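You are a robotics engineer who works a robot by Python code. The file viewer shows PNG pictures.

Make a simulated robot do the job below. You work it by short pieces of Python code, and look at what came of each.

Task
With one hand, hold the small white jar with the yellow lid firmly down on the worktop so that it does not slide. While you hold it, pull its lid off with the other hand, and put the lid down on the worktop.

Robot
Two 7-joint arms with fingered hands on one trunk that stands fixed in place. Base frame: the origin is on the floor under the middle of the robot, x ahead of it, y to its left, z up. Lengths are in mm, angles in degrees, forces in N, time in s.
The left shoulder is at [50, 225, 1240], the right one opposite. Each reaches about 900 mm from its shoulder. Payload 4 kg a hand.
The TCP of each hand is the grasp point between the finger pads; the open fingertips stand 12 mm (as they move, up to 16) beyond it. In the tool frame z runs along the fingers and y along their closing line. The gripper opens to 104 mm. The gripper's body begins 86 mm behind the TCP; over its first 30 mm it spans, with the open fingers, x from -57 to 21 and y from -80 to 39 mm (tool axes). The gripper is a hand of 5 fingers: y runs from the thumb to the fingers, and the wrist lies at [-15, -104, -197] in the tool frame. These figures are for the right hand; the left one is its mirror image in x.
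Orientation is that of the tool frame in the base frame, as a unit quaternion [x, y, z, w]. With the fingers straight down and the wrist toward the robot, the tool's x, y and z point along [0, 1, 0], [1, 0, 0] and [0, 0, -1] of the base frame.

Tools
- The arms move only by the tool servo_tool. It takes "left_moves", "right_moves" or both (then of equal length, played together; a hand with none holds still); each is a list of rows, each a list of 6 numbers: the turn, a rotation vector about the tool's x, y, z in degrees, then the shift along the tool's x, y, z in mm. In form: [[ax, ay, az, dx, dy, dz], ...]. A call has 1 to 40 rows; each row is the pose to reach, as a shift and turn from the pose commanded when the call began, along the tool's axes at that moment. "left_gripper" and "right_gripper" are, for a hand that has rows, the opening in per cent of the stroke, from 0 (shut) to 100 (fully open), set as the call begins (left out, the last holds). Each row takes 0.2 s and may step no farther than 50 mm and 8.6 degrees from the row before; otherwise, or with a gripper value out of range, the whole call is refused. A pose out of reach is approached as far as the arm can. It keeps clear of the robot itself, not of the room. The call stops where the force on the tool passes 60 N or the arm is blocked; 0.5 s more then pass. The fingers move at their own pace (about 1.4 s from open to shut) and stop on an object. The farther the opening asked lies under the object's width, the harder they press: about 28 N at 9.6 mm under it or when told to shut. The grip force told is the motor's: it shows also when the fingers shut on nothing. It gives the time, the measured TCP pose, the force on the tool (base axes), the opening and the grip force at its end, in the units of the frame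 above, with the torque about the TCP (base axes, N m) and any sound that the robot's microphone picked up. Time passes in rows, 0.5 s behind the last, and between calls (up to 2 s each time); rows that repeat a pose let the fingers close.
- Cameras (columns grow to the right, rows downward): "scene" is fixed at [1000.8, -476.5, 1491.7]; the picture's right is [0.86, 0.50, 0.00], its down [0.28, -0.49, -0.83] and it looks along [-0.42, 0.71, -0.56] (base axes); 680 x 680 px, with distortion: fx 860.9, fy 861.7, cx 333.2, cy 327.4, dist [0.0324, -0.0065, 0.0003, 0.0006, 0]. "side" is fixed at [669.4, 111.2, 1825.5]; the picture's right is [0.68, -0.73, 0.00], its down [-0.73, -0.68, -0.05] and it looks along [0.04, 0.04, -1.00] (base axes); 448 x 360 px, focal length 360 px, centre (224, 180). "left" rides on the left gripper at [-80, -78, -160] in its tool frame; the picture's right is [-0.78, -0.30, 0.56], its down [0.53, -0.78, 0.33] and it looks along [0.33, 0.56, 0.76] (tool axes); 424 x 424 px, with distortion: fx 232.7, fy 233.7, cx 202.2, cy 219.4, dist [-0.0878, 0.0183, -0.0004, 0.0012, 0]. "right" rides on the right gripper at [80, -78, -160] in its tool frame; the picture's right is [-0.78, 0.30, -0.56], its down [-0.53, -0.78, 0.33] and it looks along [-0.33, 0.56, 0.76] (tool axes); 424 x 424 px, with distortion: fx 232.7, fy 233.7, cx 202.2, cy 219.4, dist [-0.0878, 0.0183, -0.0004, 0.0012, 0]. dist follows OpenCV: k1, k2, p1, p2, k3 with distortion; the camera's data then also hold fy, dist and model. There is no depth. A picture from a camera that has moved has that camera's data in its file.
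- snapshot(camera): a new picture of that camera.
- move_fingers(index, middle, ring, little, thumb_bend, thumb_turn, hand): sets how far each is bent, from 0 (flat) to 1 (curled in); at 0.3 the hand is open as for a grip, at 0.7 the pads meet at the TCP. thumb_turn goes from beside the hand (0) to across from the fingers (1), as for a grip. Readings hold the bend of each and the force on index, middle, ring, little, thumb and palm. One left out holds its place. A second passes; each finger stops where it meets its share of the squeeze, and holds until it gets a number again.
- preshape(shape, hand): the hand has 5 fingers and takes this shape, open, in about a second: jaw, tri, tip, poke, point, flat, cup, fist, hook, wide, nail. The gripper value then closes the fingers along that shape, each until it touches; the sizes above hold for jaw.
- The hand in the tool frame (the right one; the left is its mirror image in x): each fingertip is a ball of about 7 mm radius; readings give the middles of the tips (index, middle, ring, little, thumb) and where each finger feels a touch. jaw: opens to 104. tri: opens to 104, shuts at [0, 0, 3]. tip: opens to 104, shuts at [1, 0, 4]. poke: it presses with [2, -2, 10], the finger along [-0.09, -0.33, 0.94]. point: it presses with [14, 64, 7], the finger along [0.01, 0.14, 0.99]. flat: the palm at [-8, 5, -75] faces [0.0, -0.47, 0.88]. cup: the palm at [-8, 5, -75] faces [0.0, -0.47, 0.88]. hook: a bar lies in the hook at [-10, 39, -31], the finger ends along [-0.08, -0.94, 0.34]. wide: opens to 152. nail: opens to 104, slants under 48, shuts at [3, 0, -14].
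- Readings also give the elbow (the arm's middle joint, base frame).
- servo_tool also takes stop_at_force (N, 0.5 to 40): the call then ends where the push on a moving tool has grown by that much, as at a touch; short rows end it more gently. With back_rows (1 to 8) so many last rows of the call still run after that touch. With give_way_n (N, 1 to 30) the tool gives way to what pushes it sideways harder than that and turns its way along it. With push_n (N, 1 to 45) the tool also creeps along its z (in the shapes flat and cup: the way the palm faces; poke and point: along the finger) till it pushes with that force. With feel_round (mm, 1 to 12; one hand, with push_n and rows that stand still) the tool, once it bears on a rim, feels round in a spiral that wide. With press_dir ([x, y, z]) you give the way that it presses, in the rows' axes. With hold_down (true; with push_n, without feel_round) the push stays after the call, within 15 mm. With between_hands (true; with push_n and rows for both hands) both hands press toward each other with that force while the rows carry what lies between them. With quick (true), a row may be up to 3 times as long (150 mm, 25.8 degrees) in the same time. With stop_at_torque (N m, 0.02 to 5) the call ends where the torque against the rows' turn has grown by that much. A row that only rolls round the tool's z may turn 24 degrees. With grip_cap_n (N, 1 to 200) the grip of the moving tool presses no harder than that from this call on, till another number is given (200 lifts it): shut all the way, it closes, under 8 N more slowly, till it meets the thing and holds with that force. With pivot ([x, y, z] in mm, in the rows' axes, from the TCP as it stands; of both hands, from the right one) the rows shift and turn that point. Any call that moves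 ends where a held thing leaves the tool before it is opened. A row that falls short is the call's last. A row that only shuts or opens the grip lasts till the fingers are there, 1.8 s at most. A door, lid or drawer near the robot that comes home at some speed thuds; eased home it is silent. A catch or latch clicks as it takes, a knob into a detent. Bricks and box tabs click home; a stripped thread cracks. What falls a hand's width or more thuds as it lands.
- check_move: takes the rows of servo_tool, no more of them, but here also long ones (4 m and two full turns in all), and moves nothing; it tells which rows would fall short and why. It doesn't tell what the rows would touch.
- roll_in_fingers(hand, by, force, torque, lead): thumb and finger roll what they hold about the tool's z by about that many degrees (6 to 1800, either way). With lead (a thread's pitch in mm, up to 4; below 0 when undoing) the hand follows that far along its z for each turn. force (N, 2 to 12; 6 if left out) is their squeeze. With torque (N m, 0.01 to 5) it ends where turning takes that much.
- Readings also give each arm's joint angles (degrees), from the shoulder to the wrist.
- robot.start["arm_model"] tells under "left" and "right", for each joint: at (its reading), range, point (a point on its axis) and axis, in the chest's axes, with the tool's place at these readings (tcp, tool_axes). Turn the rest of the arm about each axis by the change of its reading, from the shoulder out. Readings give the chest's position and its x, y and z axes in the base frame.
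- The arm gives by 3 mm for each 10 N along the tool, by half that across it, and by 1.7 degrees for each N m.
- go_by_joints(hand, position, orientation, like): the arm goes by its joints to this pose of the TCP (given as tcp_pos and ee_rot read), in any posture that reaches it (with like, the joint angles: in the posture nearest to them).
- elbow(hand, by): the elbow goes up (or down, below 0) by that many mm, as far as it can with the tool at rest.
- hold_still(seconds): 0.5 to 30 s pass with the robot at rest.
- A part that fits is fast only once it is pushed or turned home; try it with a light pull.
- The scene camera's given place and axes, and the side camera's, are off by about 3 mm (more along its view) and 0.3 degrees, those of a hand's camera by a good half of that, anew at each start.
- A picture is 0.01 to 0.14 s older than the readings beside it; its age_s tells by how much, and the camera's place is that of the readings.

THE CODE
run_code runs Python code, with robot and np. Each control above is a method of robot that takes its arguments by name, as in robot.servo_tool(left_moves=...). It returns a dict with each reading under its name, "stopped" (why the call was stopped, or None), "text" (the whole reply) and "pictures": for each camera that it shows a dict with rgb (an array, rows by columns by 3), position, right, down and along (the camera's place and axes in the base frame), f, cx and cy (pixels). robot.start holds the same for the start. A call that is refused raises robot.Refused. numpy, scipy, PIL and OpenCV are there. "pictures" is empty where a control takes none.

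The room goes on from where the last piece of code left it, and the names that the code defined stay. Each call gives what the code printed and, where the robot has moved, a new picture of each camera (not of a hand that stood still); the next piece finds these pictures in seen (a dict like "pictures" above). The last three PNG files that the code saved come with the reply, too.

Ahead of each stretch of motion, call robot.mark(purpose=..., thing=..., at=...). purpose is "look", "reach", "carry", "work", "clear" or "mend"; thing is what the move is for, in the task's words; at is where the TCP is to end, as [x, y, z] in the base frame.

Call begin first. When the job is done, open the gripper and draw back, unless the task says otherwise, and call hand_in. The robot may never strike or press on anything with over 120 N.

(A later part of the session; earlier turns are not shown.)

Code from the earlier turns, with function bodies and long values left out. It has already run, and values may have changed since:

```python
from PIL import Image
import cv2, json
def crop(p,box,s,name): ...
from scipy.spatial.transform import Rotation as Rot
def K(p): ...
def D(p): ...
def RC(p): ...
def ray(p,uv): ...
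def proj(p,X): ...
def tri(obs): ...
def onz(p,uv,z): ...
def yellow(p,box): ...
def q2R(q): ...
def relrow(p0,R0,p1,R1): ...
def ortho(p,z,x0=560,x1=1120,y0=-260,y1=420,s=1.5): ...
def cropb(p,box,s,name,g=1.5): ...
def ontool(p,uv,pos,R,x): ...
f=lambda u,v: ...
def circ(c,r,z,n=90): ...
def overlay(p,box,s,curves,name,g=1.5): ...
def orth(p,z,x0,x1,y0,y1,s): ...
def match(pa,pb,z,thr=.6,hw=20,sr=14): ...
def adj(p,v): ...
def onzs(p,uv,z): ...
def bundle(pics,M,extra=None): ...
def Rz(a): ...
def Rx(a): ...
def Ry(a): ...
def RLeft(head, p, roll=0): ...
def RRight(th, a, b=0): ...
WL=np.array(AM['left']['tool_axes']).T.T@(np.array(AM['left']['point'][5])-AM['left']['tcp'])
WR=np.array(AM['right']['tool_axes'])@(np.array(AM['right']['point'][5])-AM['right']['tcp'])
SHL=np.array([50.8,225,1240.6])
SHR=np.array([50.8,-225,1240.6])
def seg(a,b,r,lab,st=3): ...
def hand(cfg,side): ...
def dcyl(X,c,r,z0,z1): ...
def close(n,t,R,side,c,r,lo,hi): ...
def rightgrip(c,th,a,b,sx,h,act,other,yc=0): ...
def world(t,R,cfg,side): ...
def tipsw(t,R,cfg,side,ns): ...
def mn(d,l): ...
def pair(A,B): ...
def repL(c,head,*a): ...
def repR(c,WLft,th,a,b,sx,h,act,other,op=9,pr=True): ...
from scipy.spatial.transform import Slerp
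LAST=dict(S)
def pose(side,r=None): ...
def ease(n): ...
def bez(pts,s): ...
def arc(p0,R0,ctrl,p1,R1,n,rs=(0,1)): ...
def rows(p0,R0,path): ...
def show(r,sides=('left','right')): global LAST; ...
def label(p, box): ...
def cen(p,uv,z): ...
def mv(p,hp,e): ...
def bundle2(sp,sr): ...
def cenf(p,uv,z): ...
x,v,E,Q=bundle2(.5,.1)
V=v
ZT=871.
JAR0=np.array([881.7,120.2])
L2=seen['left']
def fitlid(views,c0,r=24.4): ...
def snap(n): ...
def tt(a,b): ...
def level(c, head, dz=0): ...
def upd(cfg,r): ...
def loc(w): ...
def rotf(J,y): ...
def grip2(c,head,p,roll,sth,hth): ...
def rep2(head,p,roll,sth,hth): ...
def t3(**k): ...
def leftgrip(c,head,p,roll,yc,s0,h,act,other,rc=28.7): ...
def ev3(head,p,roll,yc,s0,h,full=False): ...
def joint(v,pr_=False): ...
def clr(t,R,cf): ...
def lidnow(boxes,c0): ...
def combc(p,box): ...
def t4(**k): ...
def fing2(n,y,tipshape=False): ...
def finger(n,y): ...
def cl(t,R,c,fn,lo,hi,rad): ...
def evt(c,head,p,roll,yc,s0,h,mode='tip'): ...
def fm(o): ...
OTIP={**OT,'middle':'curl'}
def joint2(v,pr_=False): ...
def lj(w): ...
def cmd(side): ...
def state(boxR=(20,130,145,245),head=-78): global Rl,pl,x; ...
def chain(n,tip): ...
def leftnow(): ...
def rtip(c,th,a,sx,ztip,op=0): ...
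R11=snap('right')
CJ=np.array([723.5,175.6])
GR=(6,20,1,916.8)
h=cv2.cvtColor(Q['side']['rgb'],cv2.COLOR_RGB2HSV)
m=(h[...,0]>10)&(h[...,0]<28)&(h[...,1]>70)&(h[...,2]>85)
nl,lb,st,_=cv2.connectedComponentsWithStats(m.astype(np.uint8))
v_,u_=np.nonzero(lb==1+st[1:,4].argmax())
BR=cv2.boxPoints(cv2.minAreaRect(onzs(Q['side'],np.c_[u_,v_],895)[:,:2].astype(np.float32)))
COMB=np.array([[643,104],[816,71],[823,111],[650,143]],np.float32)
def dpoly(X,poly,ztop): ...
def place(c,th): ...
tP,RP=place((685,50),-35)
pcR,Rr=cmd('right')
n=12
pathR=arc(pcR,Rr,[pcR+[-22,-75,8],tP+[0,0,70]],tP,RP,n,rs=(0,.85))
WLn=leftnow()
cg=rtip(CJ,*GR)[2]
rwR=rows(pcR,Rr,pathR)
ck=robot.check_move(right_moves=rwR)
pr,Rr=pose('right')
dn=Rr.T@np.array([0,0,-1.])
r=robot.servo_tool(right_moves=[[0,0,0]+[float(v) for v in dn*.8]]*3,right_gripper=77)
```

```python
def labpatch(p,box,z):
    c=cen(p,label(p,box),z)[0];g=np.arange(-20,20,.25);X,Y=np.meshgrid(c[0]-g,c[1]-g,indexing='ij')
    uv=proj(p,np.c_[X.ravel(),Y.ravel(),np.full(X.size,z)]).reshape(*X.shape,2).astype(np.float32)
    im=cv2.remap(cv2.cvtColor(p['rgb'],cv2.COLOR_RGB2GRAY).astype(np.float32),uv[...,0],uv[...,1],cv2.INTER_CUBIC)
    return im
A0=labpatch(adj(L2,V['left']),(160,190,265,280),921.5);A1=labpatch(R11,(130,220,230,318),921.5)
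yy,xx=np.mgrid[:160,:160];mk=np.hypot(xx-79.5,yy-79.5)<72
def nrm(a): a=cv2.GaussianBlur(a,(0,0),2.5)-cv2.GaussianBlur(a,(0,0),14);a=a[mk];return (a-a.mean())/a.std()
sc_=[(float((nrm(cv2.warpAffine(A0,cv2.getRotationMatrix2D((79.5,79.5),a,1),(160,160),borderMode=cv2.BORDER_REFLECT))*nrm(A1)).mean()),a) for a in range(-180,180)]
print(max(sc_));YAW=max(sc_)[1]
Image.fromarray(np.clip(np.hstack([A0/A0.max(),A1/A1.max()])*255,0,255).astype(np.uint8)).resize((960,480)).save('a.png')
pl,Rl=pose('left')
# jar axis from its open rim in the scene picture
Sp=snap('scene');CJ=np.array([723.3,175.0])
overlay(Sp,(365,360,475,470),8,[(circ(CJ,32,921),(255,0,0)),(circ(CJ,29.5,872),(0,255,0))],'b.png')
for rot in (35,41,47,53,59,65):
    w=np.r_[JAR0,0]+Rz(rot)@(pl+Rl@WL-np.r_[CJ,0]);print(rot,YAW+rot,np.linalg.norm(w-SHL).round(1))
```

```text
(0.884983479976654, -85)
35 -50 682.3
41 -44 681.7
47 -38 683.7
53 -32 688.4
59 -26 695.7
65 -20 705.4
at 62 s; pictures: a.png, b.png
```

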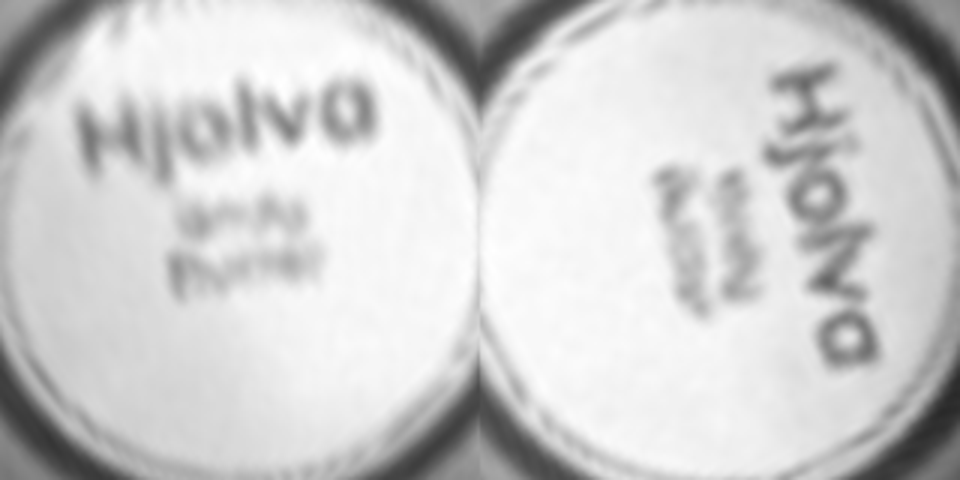

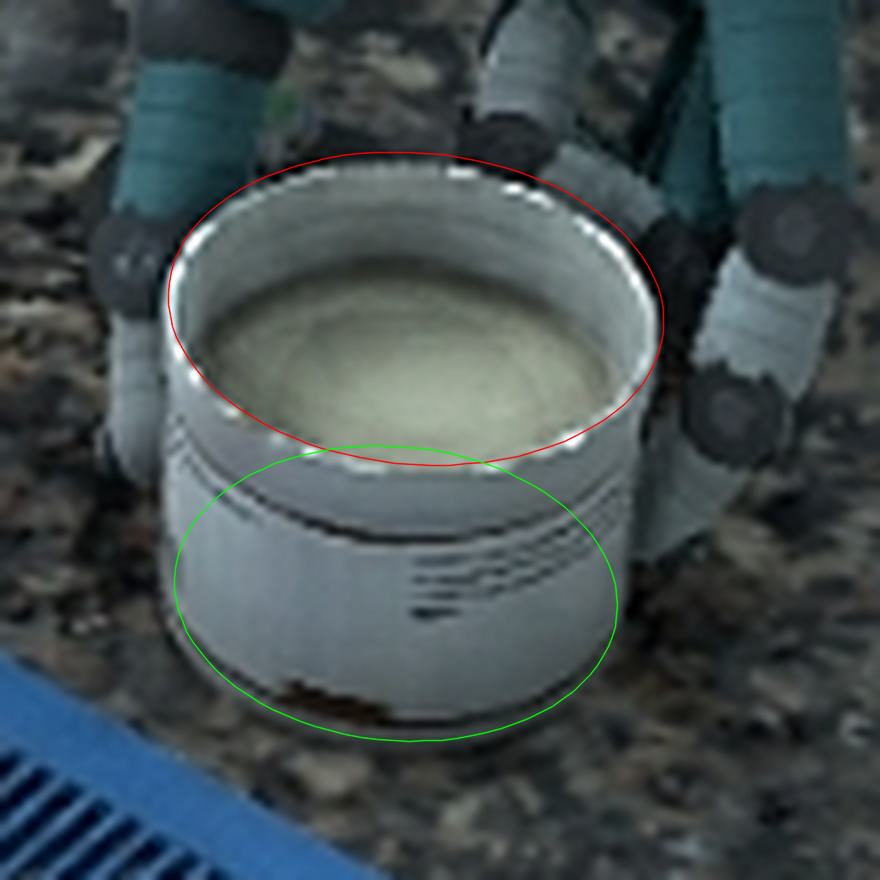

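```python
CJ=np.array([723.0,174.6])
G5=(-99,37,3,-2,9.5,25)
o,W5,t5,R5_,cf5=evt(CJ,*G5);print(fm(o))
for rot in (56,60,64,68):
    w=np.r_[JAR0,0]+Rz(rot)@(t5+R5_@WL-np.r_[CJ,0]);print(rot,YAW+rot,np.linalg.norm(w-SHL).round(1))
pcL,_=cmd('left');pl,Rl=pose('left');pcR,Rr=cmd('right');print(pcL,pl)
n=8;cO={**OTIP,'index':chain('index',[0,52,4]),'thumb':chain('thumb',[0,-52.5,3.3])}
pathL=[(pcL+(pl-pcL)*.7,Rl),(pl,Rl)];rel0=Rl.T@(np.r_[CJ,ZT]-pl);rel1=R5_.T@(np.r_[CJ,ZT]-t5)
for s in ease(n-2):
    R=Slerp([0,1],Rot.from_matrix([Rl,R5_]))(s).as_matrix();pathL.append((np.r_[CJ,ZT]-R@(rel0+(rel1-rel0)*s),R))
restR=np.array([625,-70,1030.]);RrestR=RRight(-10,10)
pathR=arc(pcR,Rr,[pcR+[0,0,90]],restR,RrestR,n,rs=(.2,1))
cr=rtip(CJ,*GR,7.5)[2]
for (a,A),(b,B) in zip(pathL,pathR):
    X,rr,l=W=world(a,A,cO,'left');W2=world(b,B,cr,'right')
    print(round(pair(W,W2)[0]),'jar',mn(dcyl(X,CJ,31.5,ZT,ZT+50)-rr,l),'plug',mn(np.minimum(dcyl(X,(672,230),8,ZT,ZT+27),dcyl(X,(672,230),24,ZT,ZT+11))-rr,l),'cloth',mn(dcyl(X,(770,350),55,ZT,ZT+35)-rr,l),'table',mn(X[:,2]-rr-ZT,l),'| R brush',mn(dpoly(W2[0],BR,904)-W2[1],W2[2]),'lid',mn(dcyl(W2[0],(685,50),35.3,ZT,880)-W2[1],W2[2]))
rwL=rows(pcL,Rl,pathL);rwR=rows(pcR,Rr,pathR)
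ck=robot.check_move(left_moves=rwL,right_moves=rwR);print(ck['text'].split('\n')[0])
```

```text
{'lidF': 0.1, 'lidT': 2.2, 'table': 5.8, 'plug': 13.7, 'opp': 15.3, 'far': 676.4, 'hf': 24.3, 'ht': 20.2, 'yf': 33.0, 'yt': -38.0}
56 -29 677.1
60 -25 676.4
64 -21 676.9
68 -17 678.6
[727.07796813 186.27079055 884.89814022] [727.7 186.  888.6]
83 jar 3.3(middle1) plug 9.6(thumb0) cloth 17.6(palm) table 0.1(little0) | R brush 6.9(index1) lid 9.1(thumb2)
96 jar 3.2(middle1) plug 10.7(thumb0) cloth 17.6(palm) table 1.2(little0) | R brush 10.3(index2) lid 29.9(thumb2)
121 jar 3.1(middle1) plug 10.9(thumb0) cloth 15.9(palm) table 1.7(little0) | R brush 33.2(index2) lid 58.1(thumb2)
156 jar 2.8(middle1) plug 11.6(thumb1) cloth 13.4(palm) table 2.5(little0) | R brush 60.0(index2) lid 88.2(thumb2)
197 jar 2.6(middle1) plug 10.8(thumb1) cloth 11.3(palm) table 3.5(little0) | R brush 82.9(index2) lid 115.5(index2)
237 jar 2.4(middle1) plug 9.9(thumb1) cloth 10.0(palm) table 4.6(little0) | R brush 102.8(index2) lid 138.9(index2)
268 jar 2.3(middle1) plug 9.2(thumb1) cloth 9.2(palm) table 5.4(little0) | R brush 118.0(index2) lid 156.7(index2)
284 jar 2.2(middle1) plug 8.9(thumb1) cloth 8.7(palm) table 5.8(little0) | R brush 126.3(index2) lid 166.5(index2)
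rows 8 max step 2.6 4.6
rows 8 max step 35.7 5.7
every row is in reach
at 62 s; pictures: scene, side
```

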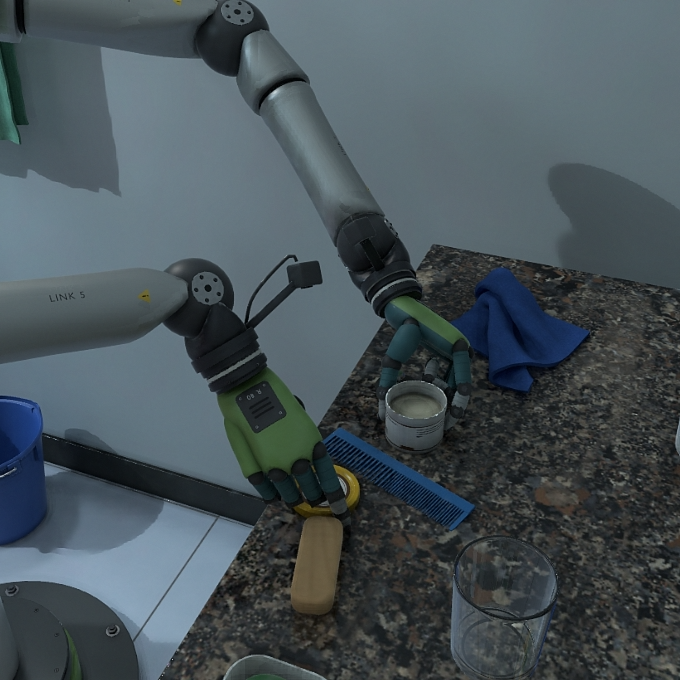

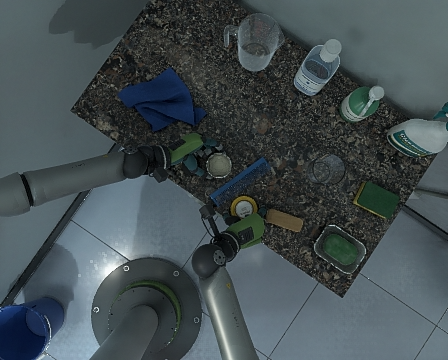

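```python
robot.mark(purpose='clear',thing='yellow lid',at=restR.tolist())
r=robot.servo_tool(left_moves=rwL,right_moves=rwR,left_gripper=86);show(r);print(t5)
Sp=snap('scene');Lp=snap('left')
overlay(Sp,(355,340,485,470),7,[(circ(CJ,31.5,920),(255,0,0)),(circ(CJ,29.5,872),(0,255,0))],'b.png')
overlay(Lp,(130,170,310,360),5,[(circ(CJ,31.5,920),(255,0,0))],'a.png')
pl,Rl=pose('left');print([(Rz(-99).T@(pl+Rl@np.array(w)-np.r_[CJ,ZT])).round(1) for w in r['left_fingertips']])
```

```text
time_s: 64.3
left_tcp_pos: [727.2, 184.5, 895.8]
left_ee_rot: [0.686, 0.576, -0.322, 0.306]
left_wrist_force: [0.3, 0.0, 0.0]
left_ft_torque: [-0.04, 0.01, -0.01]
left_finger_gap: 88.2
left_gripper_force: 0.0
left_shape: tip
left_bend: [0.35, 0.93, 0.95, 0.96, 0.37, 0.98]
left_finger forces: [0.0, 0.1, 0.0, 0.0, 0.1, 0.1]
left_fingertips: [[0.5, 52.5, 3.9], [9.4, -4.0, -48.1], [24.1, -6.5, -54.8], [36.2, -7.2, -61.8], [0.3, -52.8, 2.9]]
left_joint angles: [80.4, 26.6, -132.0, 38.4, 29.9, 43.1, 131.0]
left_elbow: [362.7, 366.5, 1177.1]
right_tcp_pos: [625.0, -69.7, 1030.8]
right_ee_rot: [0.763, 0.641, 0.065, -0.055]
right_wrist_force: [0.9, -0.8, -0.3]
right_ft_torque: [0.03, 0.01, -0.03]
right_finger_gap: 78.0
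right_gripper_force: 0.1
right_shape: tip
right_bend: [0.39, 0.93, 0.95, 0.96, 0.4, 0.99]
right_finger forces: [0.0, 0.0, 0.0, 0.0, 0.0, 0.1]
right_fingertips: [[-0.1, 46.8, 3.5], [-8.9, -4.2, -46.9], [-24.7, -7.2, -54.7], [-36.6, -7.4, -61.3], [0.1, -48.1, 3.3]]
right_joint angles: [85.7, 31.5, -87.2, 96.8, 51.8, -74.2, 83.0]
right_elbow: [358.6, -390.5, 1217.3]
left joints allow a turn about the tool's z of: [10.0, -30.0]
right joints allow a turn about the tool's z of: [130.0, -170.0]
[726.4615041  183.67017031 896.        ]
[array([-8. , 55.2, 24.6]), array([-54.4,  -2.8,  46.2]), array([-68.6,  -5. ,  38.5]), array([-81.5,  -5.5,  33.1]), array([ -7.9, -50. ,  20.2])]
at 64 s; pictures: scene, right, left, side, b.png, a.png
```

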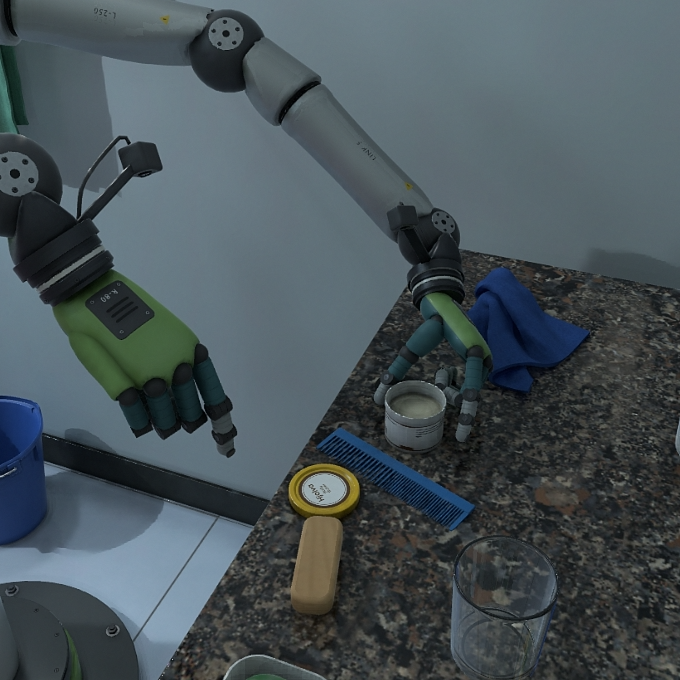

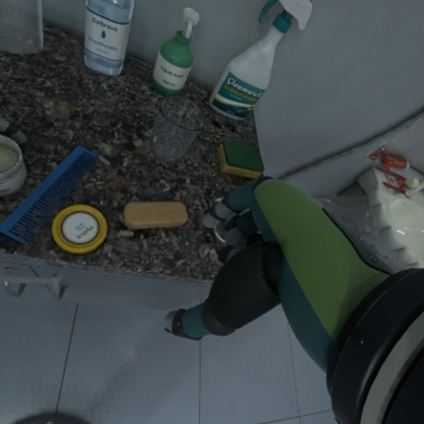

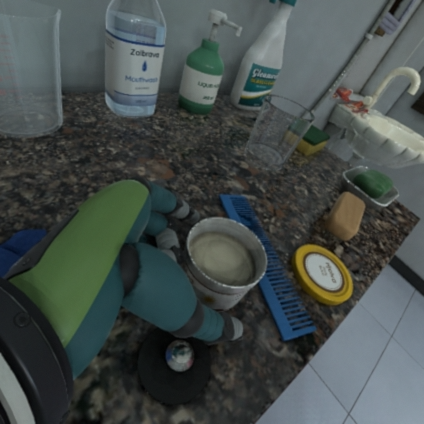

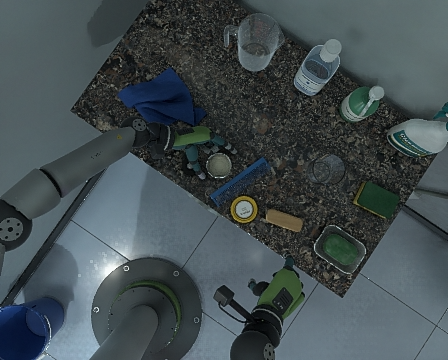

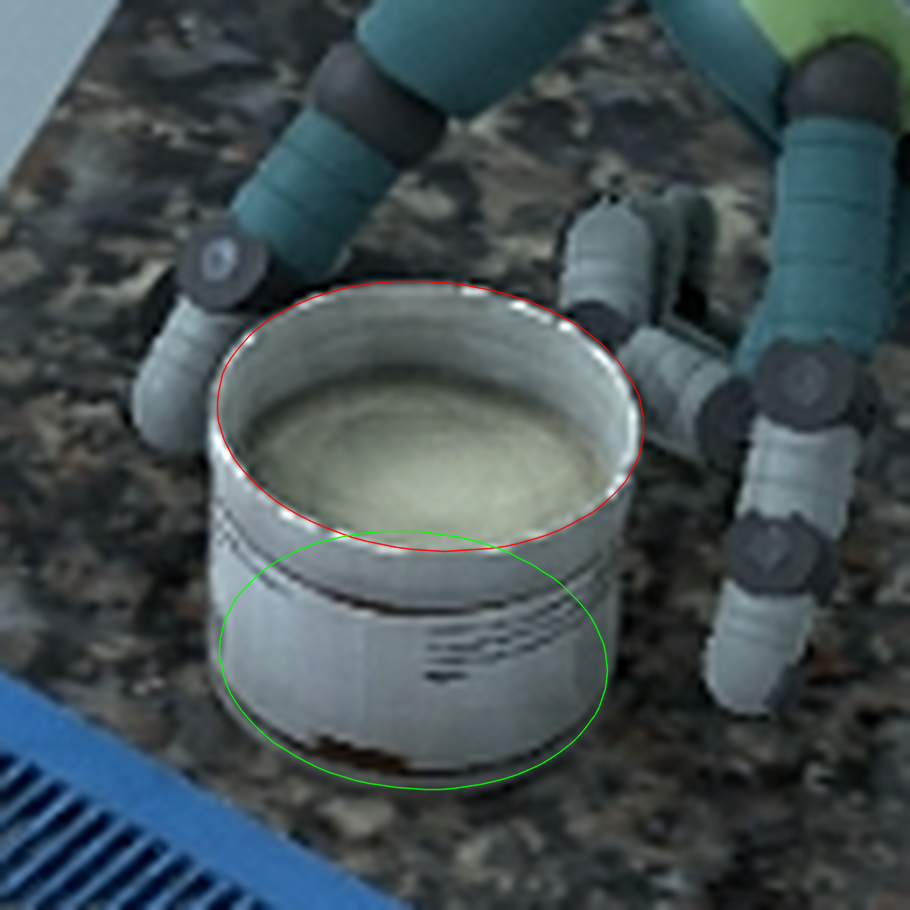

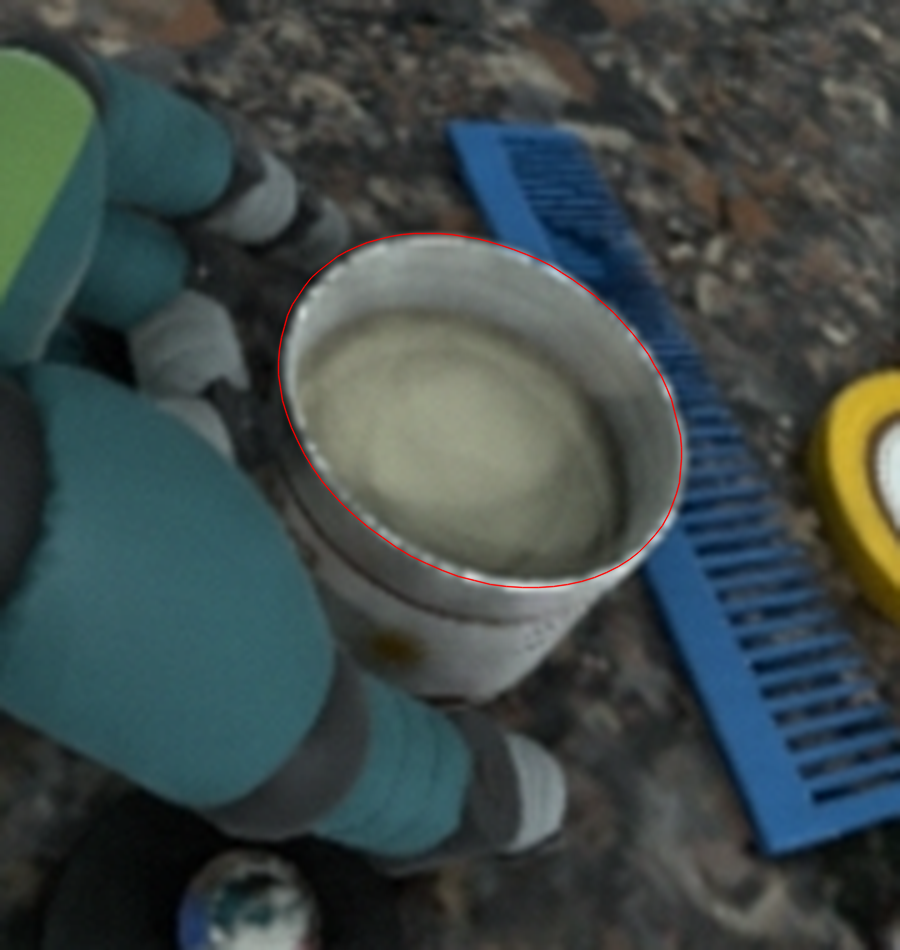

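```python
fw=Rl.T@(Rz(-99)@np.array([1.5,0,0]))
robot.mark(purpose='reach',thing='small white jar',at=t5.round(0).tolist())
r=robot.servo_tool(left_moves=[[0,0,0]+[float(v) for v in fw]]*5,left_gripper=0)
if r['left_finger forces'][0]<20: r=robot.servo_tool(left_moves=[[0]*6],left_gripper=0)
show(r,['left'])
Sp=snap('scene');Lp=snap('left')
overlay(Sp,(355,340,485,470),7,[(circ(CJ,31.5,920),(255,0,0)),(circ(CJ,29.5,872),(0,255,0))],'b.png')
overlay(Lp,(130,170,310,360),5,[(circ(CJ,31.5,920),(255,0,0))],'a.png')
pl,Rl=pose('left');print([(Rz(-99).T@(pl+Rl@np.array(w)-np.r_[CJ,ZT])).round(1) for w in r['left_touch'] if w is not None])
```

```text
time_s: 66.5
left_tcp_pos: [727.1, 180.5, 895.3]
left_ee_rot: [0.686, 0.576, -0.322, 0.307]
left_wrist_force: [-0.4, 0.6, 1.4]
left_mean force: [-0.22, -0.21, 0.37]
left_ft_torque: [0.02, -0.02, 0.0]
left_finger_gap: 47.5
left_gripper_force: 27.3
left_shape: tip
left_bend: [0.5, 0.97, 0.99, 1.0, 0.52, 1.0]
left_finger forces: [25.7, 0.0, 0.0, 0.1, 25.7, 0.1]
left_fingertips: [[2.5, 32.0, 3.9], [9.0, -3.2, -53.8], [25.3, -7.4, -61.2], [36.4, -7.6, -67.0], [-0.3, -36.0, 3.1]]
left_touch: [[1.5, 28.1, 4.6], -, -, -, [-0.2, -31.8, 3.8]]
left_joint angles: [80.5, 26.7, -131.8, 38.9, 30.0, 42.7, 130.7]
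left_elbow: [361.6, 368.7, 1175.0]
left joints allow a turn about the tool's z of: [10.0, -30.0]
[array([-3.9, 31.4, 21.7]), array([ -3.1, -28.5,  20.6])]
at 66 s; pictures: scene, left, side, b.png, a.png
```

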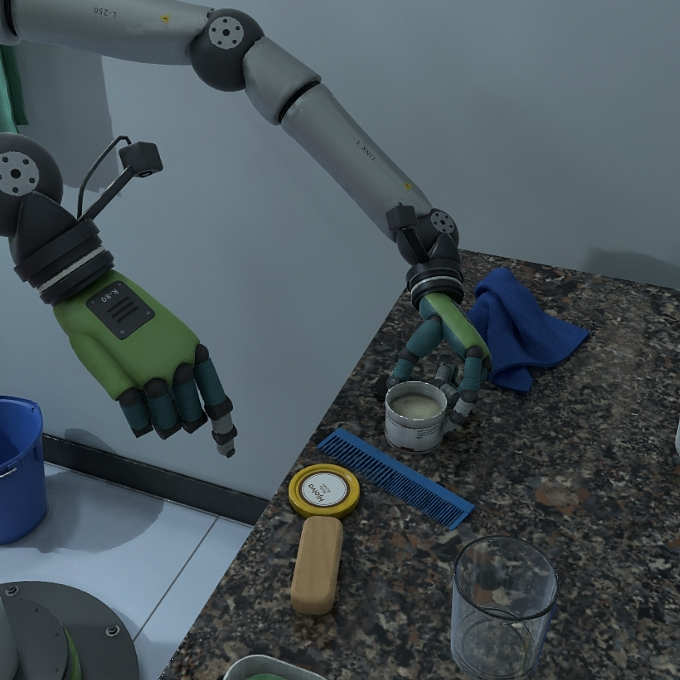

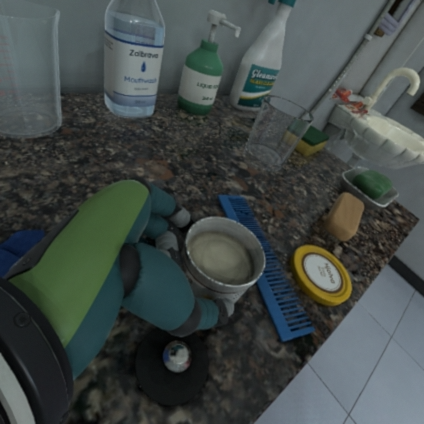

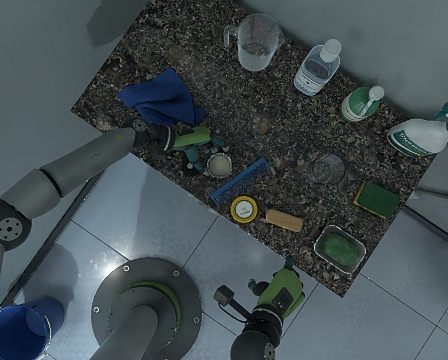

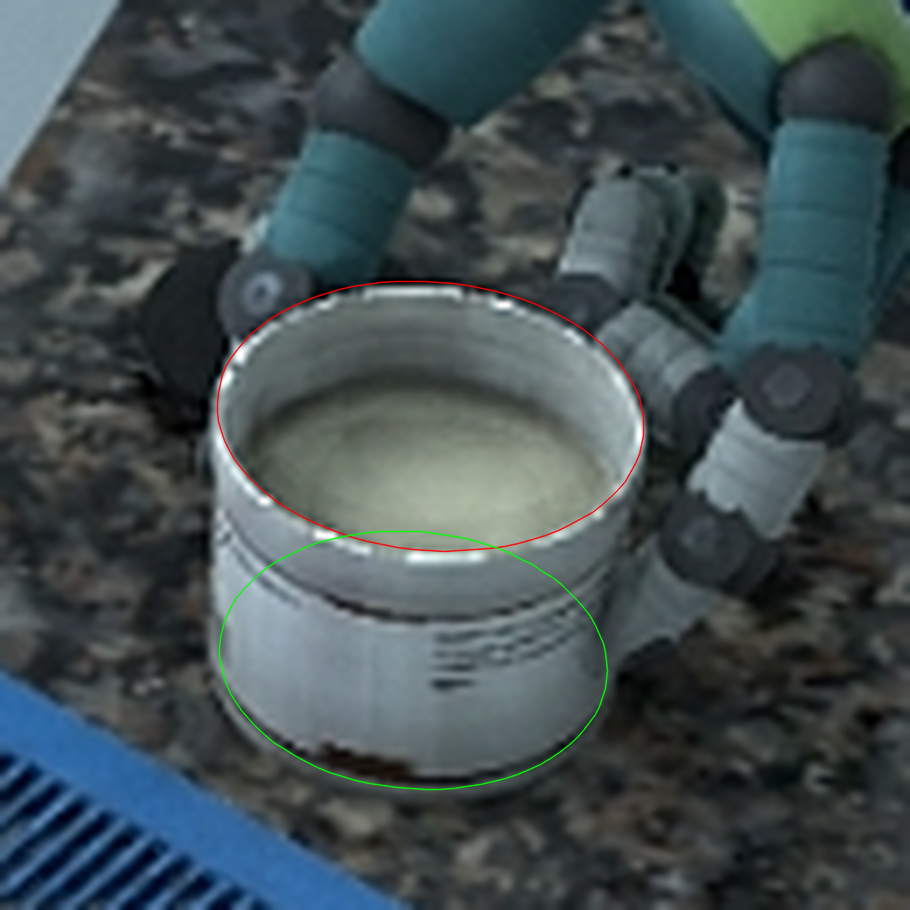

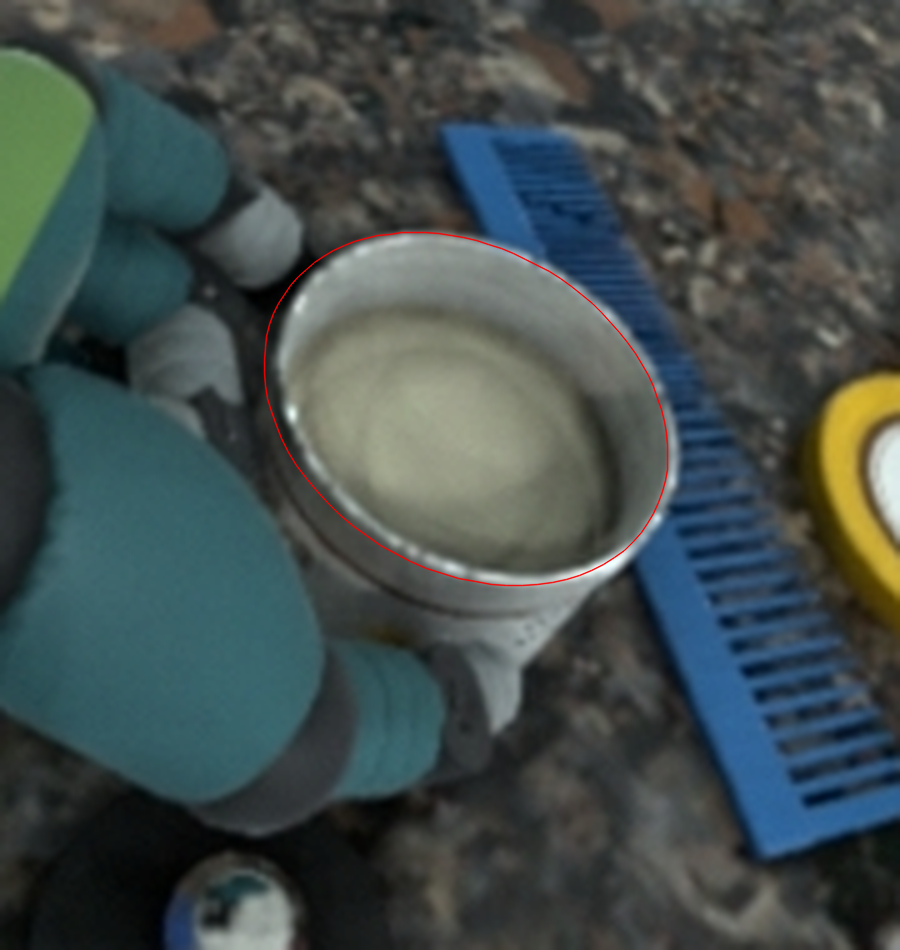

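```python
CJ=np.array([723.7,173.3]);pcL,Rl=cmd('left');pl,Rl=pose('left');print(pcL,pl)
bT=Rl.T@(np.r_[CJ,ZT]-pl);ROT=63;Rf=Rz(ROT)@Rl
tgt=JAR0.copy();u=(JAR0-SHL[:2])/np.linalg.norm(JAR0-SHL[:2])
while np.linalg.norm(np.r_[tgt,ZT]-Rf@bT+Rf@WL-SHL)>677: tgt-=u*.5
print(tgt,JAR0)
n=14;b0=pcL+Rl@bT;b1=np.r_[tgt,ZT-.3]
pathL=[]
for (b,_),s in zip(arc(b0,Rl,[b0+[8,0,30],b1+[-10,3,28]],b1,Rl,n),ease(n)):
    R=Rz(ROT*s)@Rl;pathL.append((b-R@bT,R))
T=LAST['left_fingertips'];cfn={**OTIP,'index':chain('index',T[0]),'thumb':chain('thumb',T[4])}
for a,A in pathL:
    X,rr,l=world(a,A,cfn,'left');b=a+A@bT
    print(b.round(0),np.linalg.norm(a+A@WL-SHL).round(),'plug',mn(dcyl(X,(672,230),12,ZT,ZT+27)-rr,l),'cloth',mn(dcyl(X,(770,350),55,ZT,ZT+35)-rr,l),'comb',mn(dpoly(X,COMB,875)-rr,l),dpoly(circ(b[:2],30,b[2],36),COMB,875).min().round())
rwL=rows(pcL,Rl,pathL)
ck=robot.check_move(left_moves=rwL);print(ck['text'].split('\n')[0])
if 'every row' in ck['text']:
    robot.mark(purpose='carry',thing='small white jar',at=pathL[-1][0].round(0).tolist())
    r=robot.servo_tool(left_moves=rwL);show(r,['left']);print(pathL[-1][0])
    Sp=snap('scene');Lp=snap('left')
    overlay(Sp,(470,420,620,570),6,[(circ(JAR0,31.5,920),(255,0,0)),(circ(JAR0,29.5,872),(0,255,0))],'b.png')
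    overlay(Lp,(130,170,310,360),5,[(circ(JAR0,31.5,920),(255,0,0))],'a.png')
```

```text
[726.81617597 182.58827326 895.66826742] [727.1 180.5 895.3]
[879.71572102 120.45027372] [881.7 120.2]
[726. 175. 876.] 649.0 plug 16.6(thumb1) cloth 11.6(palm) comb 44.7(thumb2) 15.0
[732. 173. 881.] 643.0 plug 24.6(thumb1) cloth 14.3(palm) comb 44.9(thumb2) 16.0
[742. 170. 886.] 637.0 plug 34.9(thumb1) cloth 17.7(palm) comb 44.3(thumb2) 17.0
[755. 165. 889.] 632.0 plug 45.0(thumb0) cloth 21.9(palm) comb 42.7(thumb2) 18.0
[769. 160. 891.] 628.0 plug 55.7(thumb0) cloth 27.0(palm) comb 40.5(thumb2) 18.0
[785. 155. 893.] 626.0 plug 54.3(wrist) cloth 33.1(palm) comb 37.9(thumb2) 19.0
[802. 149. 893.] 626.0 plug 52.2(wrist) cloth 40.4(palm) comb 35.0(thumb2) 18.0
[818. 143. 892.] 629.0 plug 51.4(wrist) cloth 48.8(palm) comb 32.0(thumb2) 17.0
[833. 137. 890.] 636.0 plug 52.2(wrist) cloth 58.2(palm) comb 29.0(thumb2) 15.0
[848. 132. 888.] 644.0 plug 56.1(wrist) cloth 68.0(palm) comb 25.8(thumb2) 13.0
[861. 127. 884.] 655.0 plug 62.3(wrist) cloth 77.4(palm) comb 24.2(thumb2) 14.0
[871. 124. 880.] 665.0 plug 68.7(wrist) cloth 85.6(palm) comb 26.8(thumb2) 20.0
[877. 121. 875.] 673.0 plug 73.3(wrist) cloth 91.5(palm) comb 28.3(thumb1) 25.0
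[880. 120. 871.] 677.0 plug 75.0(wrist) cloth 94.5(palm) comb 26.4(thumb1) 28.0
rows 14 max step 16.6 6.2
every row is in reach
time_s: 69.8
left_tcp_pos: [874.1, 127.8, 896.1]
left_ee_rot: [0.284, 0.849, -0.116, 0.431]
left_wrist_force: [0.8, 0.0, 1.0]
left_ft_torque: [-0.06, 0.03, -0.03]
left_finger_gap: 46.1
left_gripper_force: 28.2
left_shape: tip
left_bend: [0.5, 1.0, 1.0, 1.0, 0.55, 1.0]
left_finger forces: [25.8, 0.0, 0.0, 0.1, 25.4, 0.1]
left_fingertips: [[0.7, 31.3, 3.7], [8.9, -1.9, -59.3], [25.0, -5.2, -65.3], [37.4, -5.7, -69.9], [-0.3, -36.0, 3.1]]
left_touch: [[0.6, 29.0, 4.0], -, -, -, [-0.3, -31.5, 3.5]]
left_joint angles: [67.3, 2.0, -81.0, 20.0, 7.8, -26.6, 140.8]
left_elbow: [374.5, 219.5, 1107.8]
left joints allow a turn about the tool's z of: [20.0, -10.0]
[874.84404175 126.7484275  895.        ]
at 70 s; pictures: scene, left, side, b.png, a.png
```

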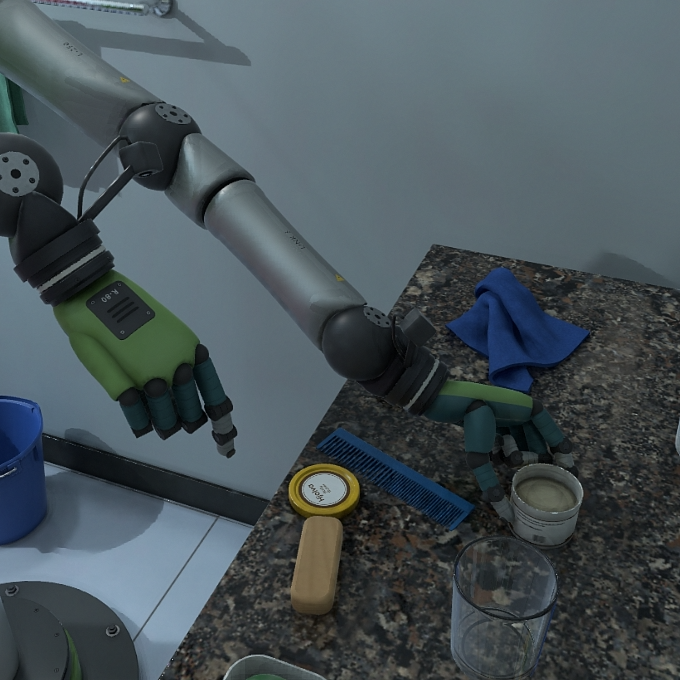

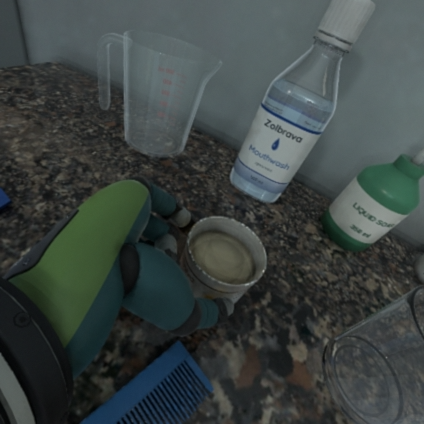

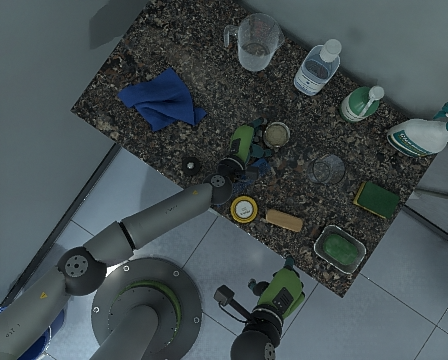

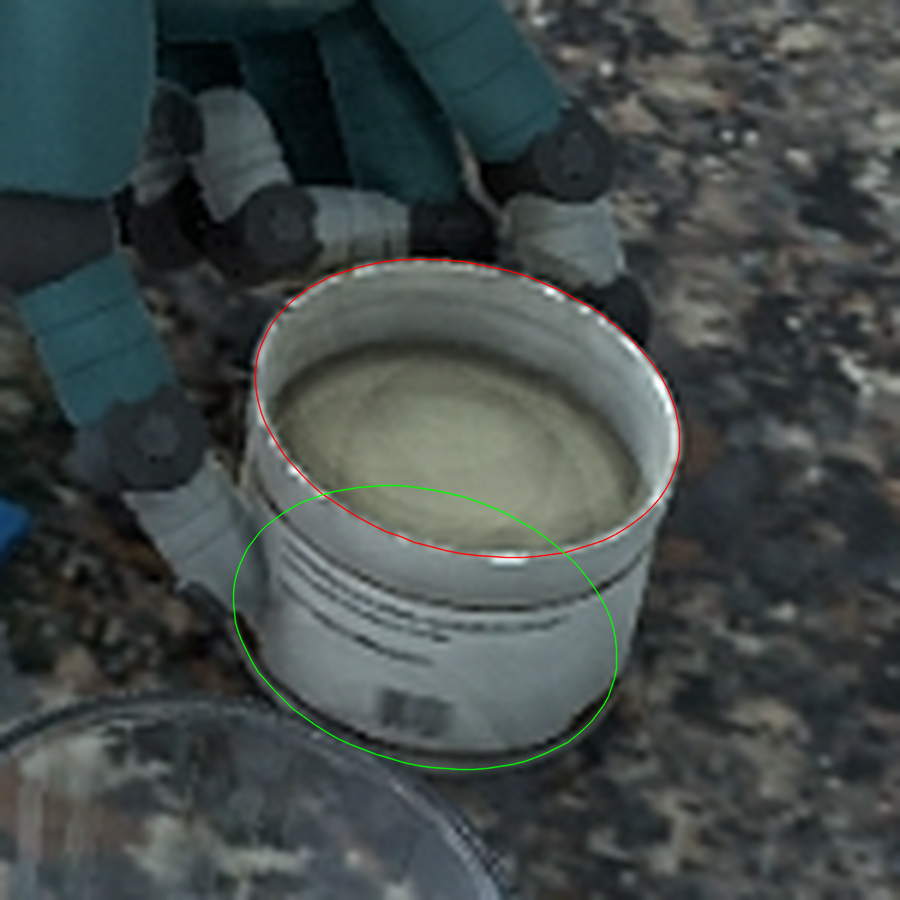

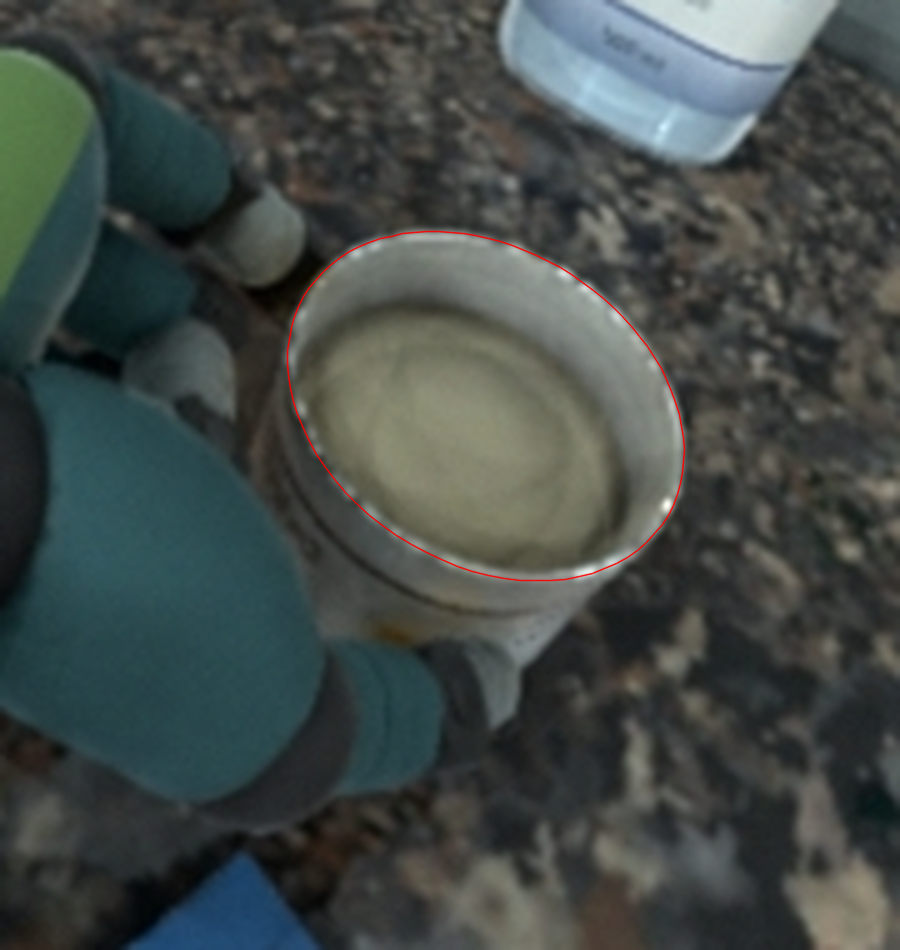

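```python
print(pose('left')); print(cmd('left')); print(pose('right')); print(cmd('right'))
print(LAST.keys() if hasattr(LAST,'keys') else type(LAST))
```

```text
(array([874.1, 127.8, 896.1]), array([[-0.46752489,  0.58183185,  0.66550145],
       [ 0.38198254,  0.81190278, -0.44147844],
       [-0.79718869,  0.04780778, -0.60183436]]))
(array([874.52364286, 126.59092927, 895.40615109]), array([[-0.46752489,  0.58183185,  0.66550145],
       [ 0.38198254,  0.81190278, -0.44147844],
       [-0.79718869,  0.04780778, -0.60183436]]))
(array([ 624.7,  -69.5, 1031. ]), array([[ 0.17012908,  0.98504115,  0.02738674],
       [ 0.97048713, -0.17230618,  0.16871666],
       [ 0.17091176, -0.00212513, -0.98528405]]))
(array([ 624.8034918 ,  -69.9996975 , 1030.23049005]), array([[ 0.17012908,  0.98504115,  0.02738674],
       [ 0.97048713, -0.17230618,  0.16871666],
       [ 0.17091176, -0.00212513, -0.98528405]]))
dict_keys(['stopped', 'text', 'time_s', 'left_tcp_pos', 'left_ee_rot', 'left_wrist_force', 'left_ft_torque', 'left_finger_gap', 'left_gripper_force', 'left_shape', 'left_bend', 'left_finger forces', 'left_fingertips', 'left_touch', 'left_joint angles', 'left_elbow', 'right_tcp_pos', 'right_ee_rot', 'right_wrist_force', 'right_ft_torque', 'right_finger_gap', 'right_gripper_force', 'right_shape', 'right_bend', 'right_finger forces', 'right_fingertips', 'right_joint angles', 'right_elbow', "left joints allow a turn about the tool's z of", 'chest position', 'chest axes', 'pictures'])
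at 70 s; pictures: scene, side
```

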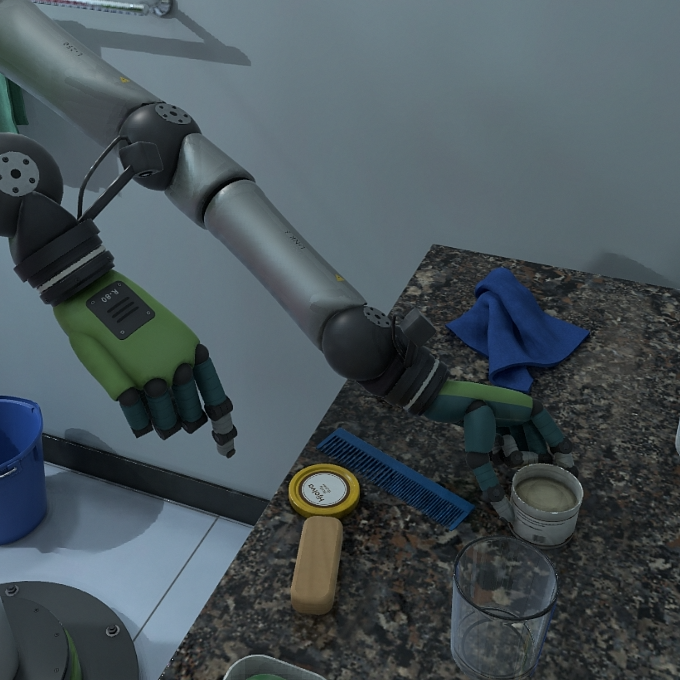

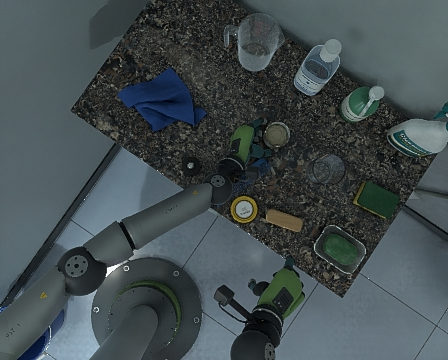

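```python
show(LAST,('left',))
p0,R0=cmd('left')
z=R0[:,2]
p1=np.array([690,250,1035.])
path=arc(p0,R0,[p0-z*80, p0-z*150],p1,R0,9)
for p,R in path: print(p.round(1))
rw=rows(p0,R0,[(p0,R0)]*3+path)
ck=robot.check_move(left_moves=rw);print(ck['text'])
```

```text
time_s: 69.8
left_tcp_pos: [874.1, 127.8, 896.1]
left_ee_rot: [0.284, 0.849, -0.116, 0.431]
left_wrist_force: [0.8, 0.0, 1.0]
left_ft_torque: [-0.06, 0.03, -0.03]
left_finger_gap: 46.1
left_gripper_force: 28.2
left_shape: tip
left_bend: [0.5, 1.0, 1.0, 1.0, 0.55, 1.0]
left_finger forces: [25.8, 0.0, 0.0, 0.1, 25.4, 0.1]
left_fingertips: [[0.7, 31.3, 3.7], [8.9, -1.9, -59.3], [25.0, -5.2, -65.3], [37.4, -5.7, -69.9], [-0.3, -36.0, 3.1]]
left_touch: [[0.6, 29.0, 4.0], -, -, -, [-0.3, -31.5, 3.5]]
left_joint angles: [67.3, 2.0, -81.0, 20.0, 7.8, -26.6, 140.8]
left_elbow: [374.5, 219.5, 1107.8]
left joints allow a turn about the tool's z of: [20.0, -10.0]
[865.2 132.8 903.9]
[848.2 144.1 919.1]
[825.6 159.1 938.8]
[799.3 176.6 960.6]
[771.3 195.3 982.1]
[ 743.7  213.8 1001.4]
[ 719.3  230.3 1017.3]
[ 700.5  242.9 1028.8]
[ 690.  250. 1035.]
rows 12 max step 40.0 0.0
every row is in reach
left fingertips at the last pose, as now bent (base frame): [[711.0, 274.0, 1034.0], [646.0, 277.0, 1064.0], [632.0, 284.0, 1055.0], [623.0, 290.0, 1048.0], [671.0, 219.0, 1032.0]]
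at 70 s; pictures: scene, side
```

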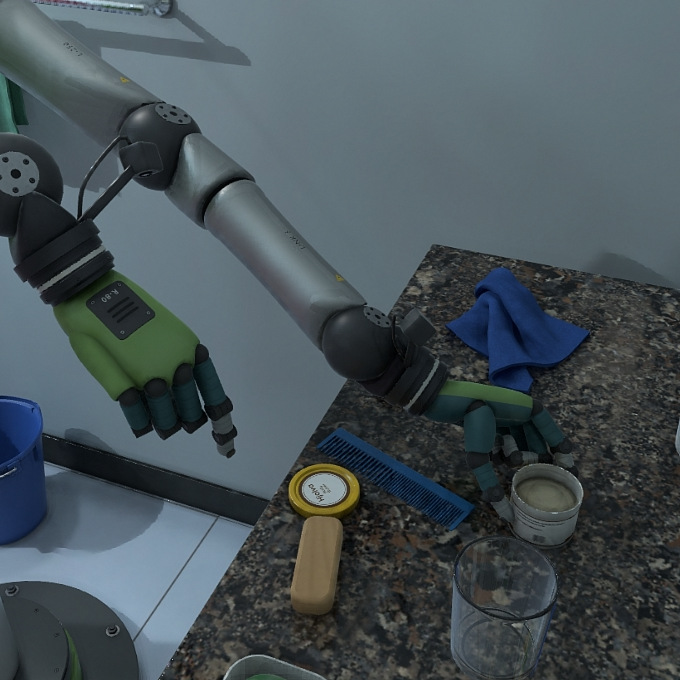

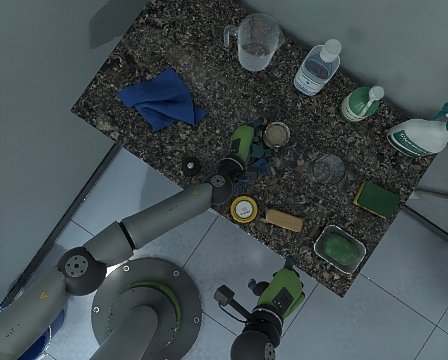

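```python
robot.mark(purpose='clear',thing='small white jar',at=[690,250,1035])
r=robot.servo_tool(left_moves=rw,left_gripper=88)
show(r)
```

```text
time_s: 73.7
left_tcp_pos: [687.3, 249.7, 1036.5]
left_ee_rot: [0.285, 0.848, -0.117, 0.431]
left_wrist_force: [-0.9, 0.5, 0.7]
left_ft_torque: [0.0, -0.01, 0.04]
left_finger_gap: 94.3
left_gripper_force: 0.0
left_shape: tip
left_bend: [0.34, 0.93, 0.95, 0.96, 0.34, 0.98]
left_finger forces: [0.0, 0.0, 0.1, 0.1, 0.0, 0.0]
left_fingertips: [[0.2, 52.8, 3.2], [9.6, -3.6, -46.9], [25.0, -7.0, -55.4], [36.3, -8.1, -61.8], [0.3, -54.2, 2.8]]
left_joint angles: [69.8, 53.6, -80.7, 103.5, 15.8, -59.9, 141.6]
left_elbow: [261.3, 496.7, 1163.1]
right_tcp_pos: [624.9, -69.8, 1030.8]
right_ee_rot: [0.763, 0.641, 0.065, -0.056]
right_wrist_force: [0.7, -0.2, -0.3]
right_ft_torque: [0.01, 0.03, 0.0]
right_finger_gap: 78.0
right_gripper_force: 0.1
right_shape: tip
right_bend: [0.39, 0.93, 0.95, 0.96, 0.4, 0.99]
right_finger forces: [0.0, 0.0, 0.0, 0.0, 0.0, 0.0]
right_fingertips: [[-0.1, 46.8, 3.5], [-8.9, -4.2, -46.9], [-24.7, -7.2, -54.7], [-36.6, -7.4, -61.3], [0.1, -48.1, 3.3]]
right_joint angles: [85.7, 31.5, -87.2, 96.8, 51.9, -74.2, 83.1]
right_elbow: [358.6, -390.5, 1217.3]
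left joints allow a turn about the tool's z of: [70.0, -110.0]
at 74 s; pictures: scene, left, side
```

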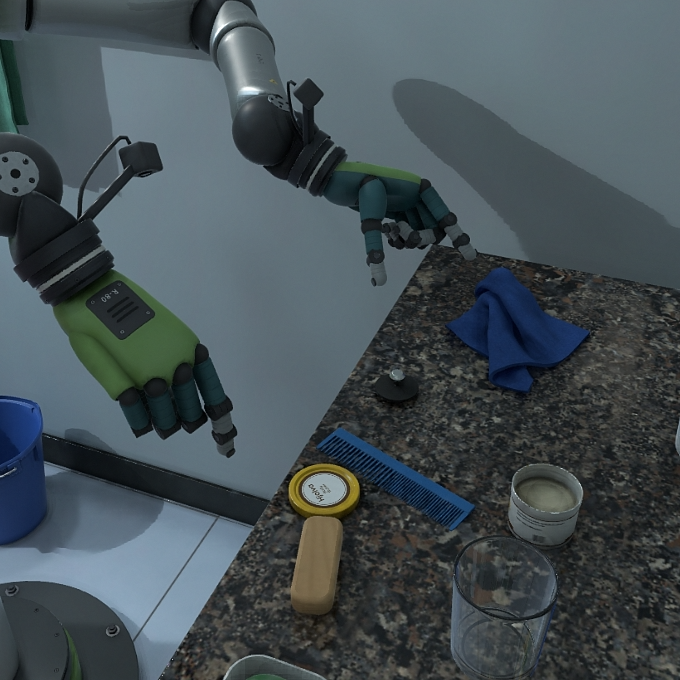

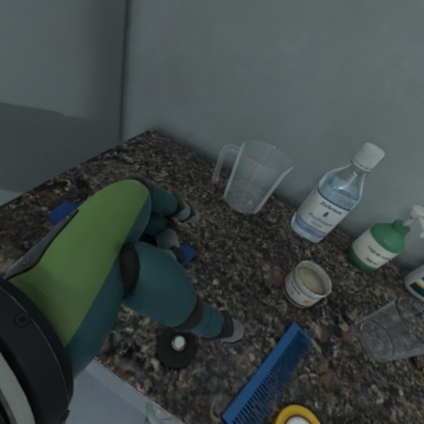

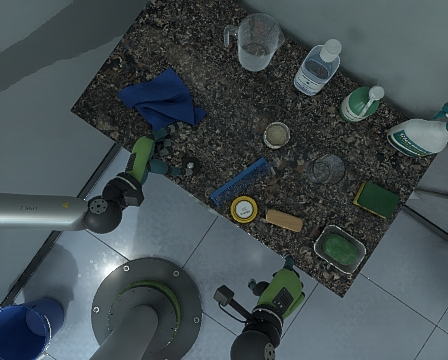

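```python
def pair(a,b,box,s,name,g=1.5):
    ims=[Image.fromarray(np.clip(p['rgb']*g,0,255).astype(np.uint8)).crop(box) for p in (a,b)]
    ims=[i.resize((i.width*s,i.height*s),Image.LANCZOS) for i in ims]
    o=Image.new('RGB',(ims[0].width*2+10,ims[0].height));o.paste(ims[0],(0,0));o.paste(ims[1],(ims[0].width+10,0));o.save(name)
S=robot.start['pictures']
pair(S['scene'],seen['scene'],(260,250,660,680),2,'fin_scene.png')
pair(S['side'],seen['side'],(90,0,448,310),2,'fin_side.png')
```

```text
at 74 s; pictures: fin_scene.png, fin_side.png
```

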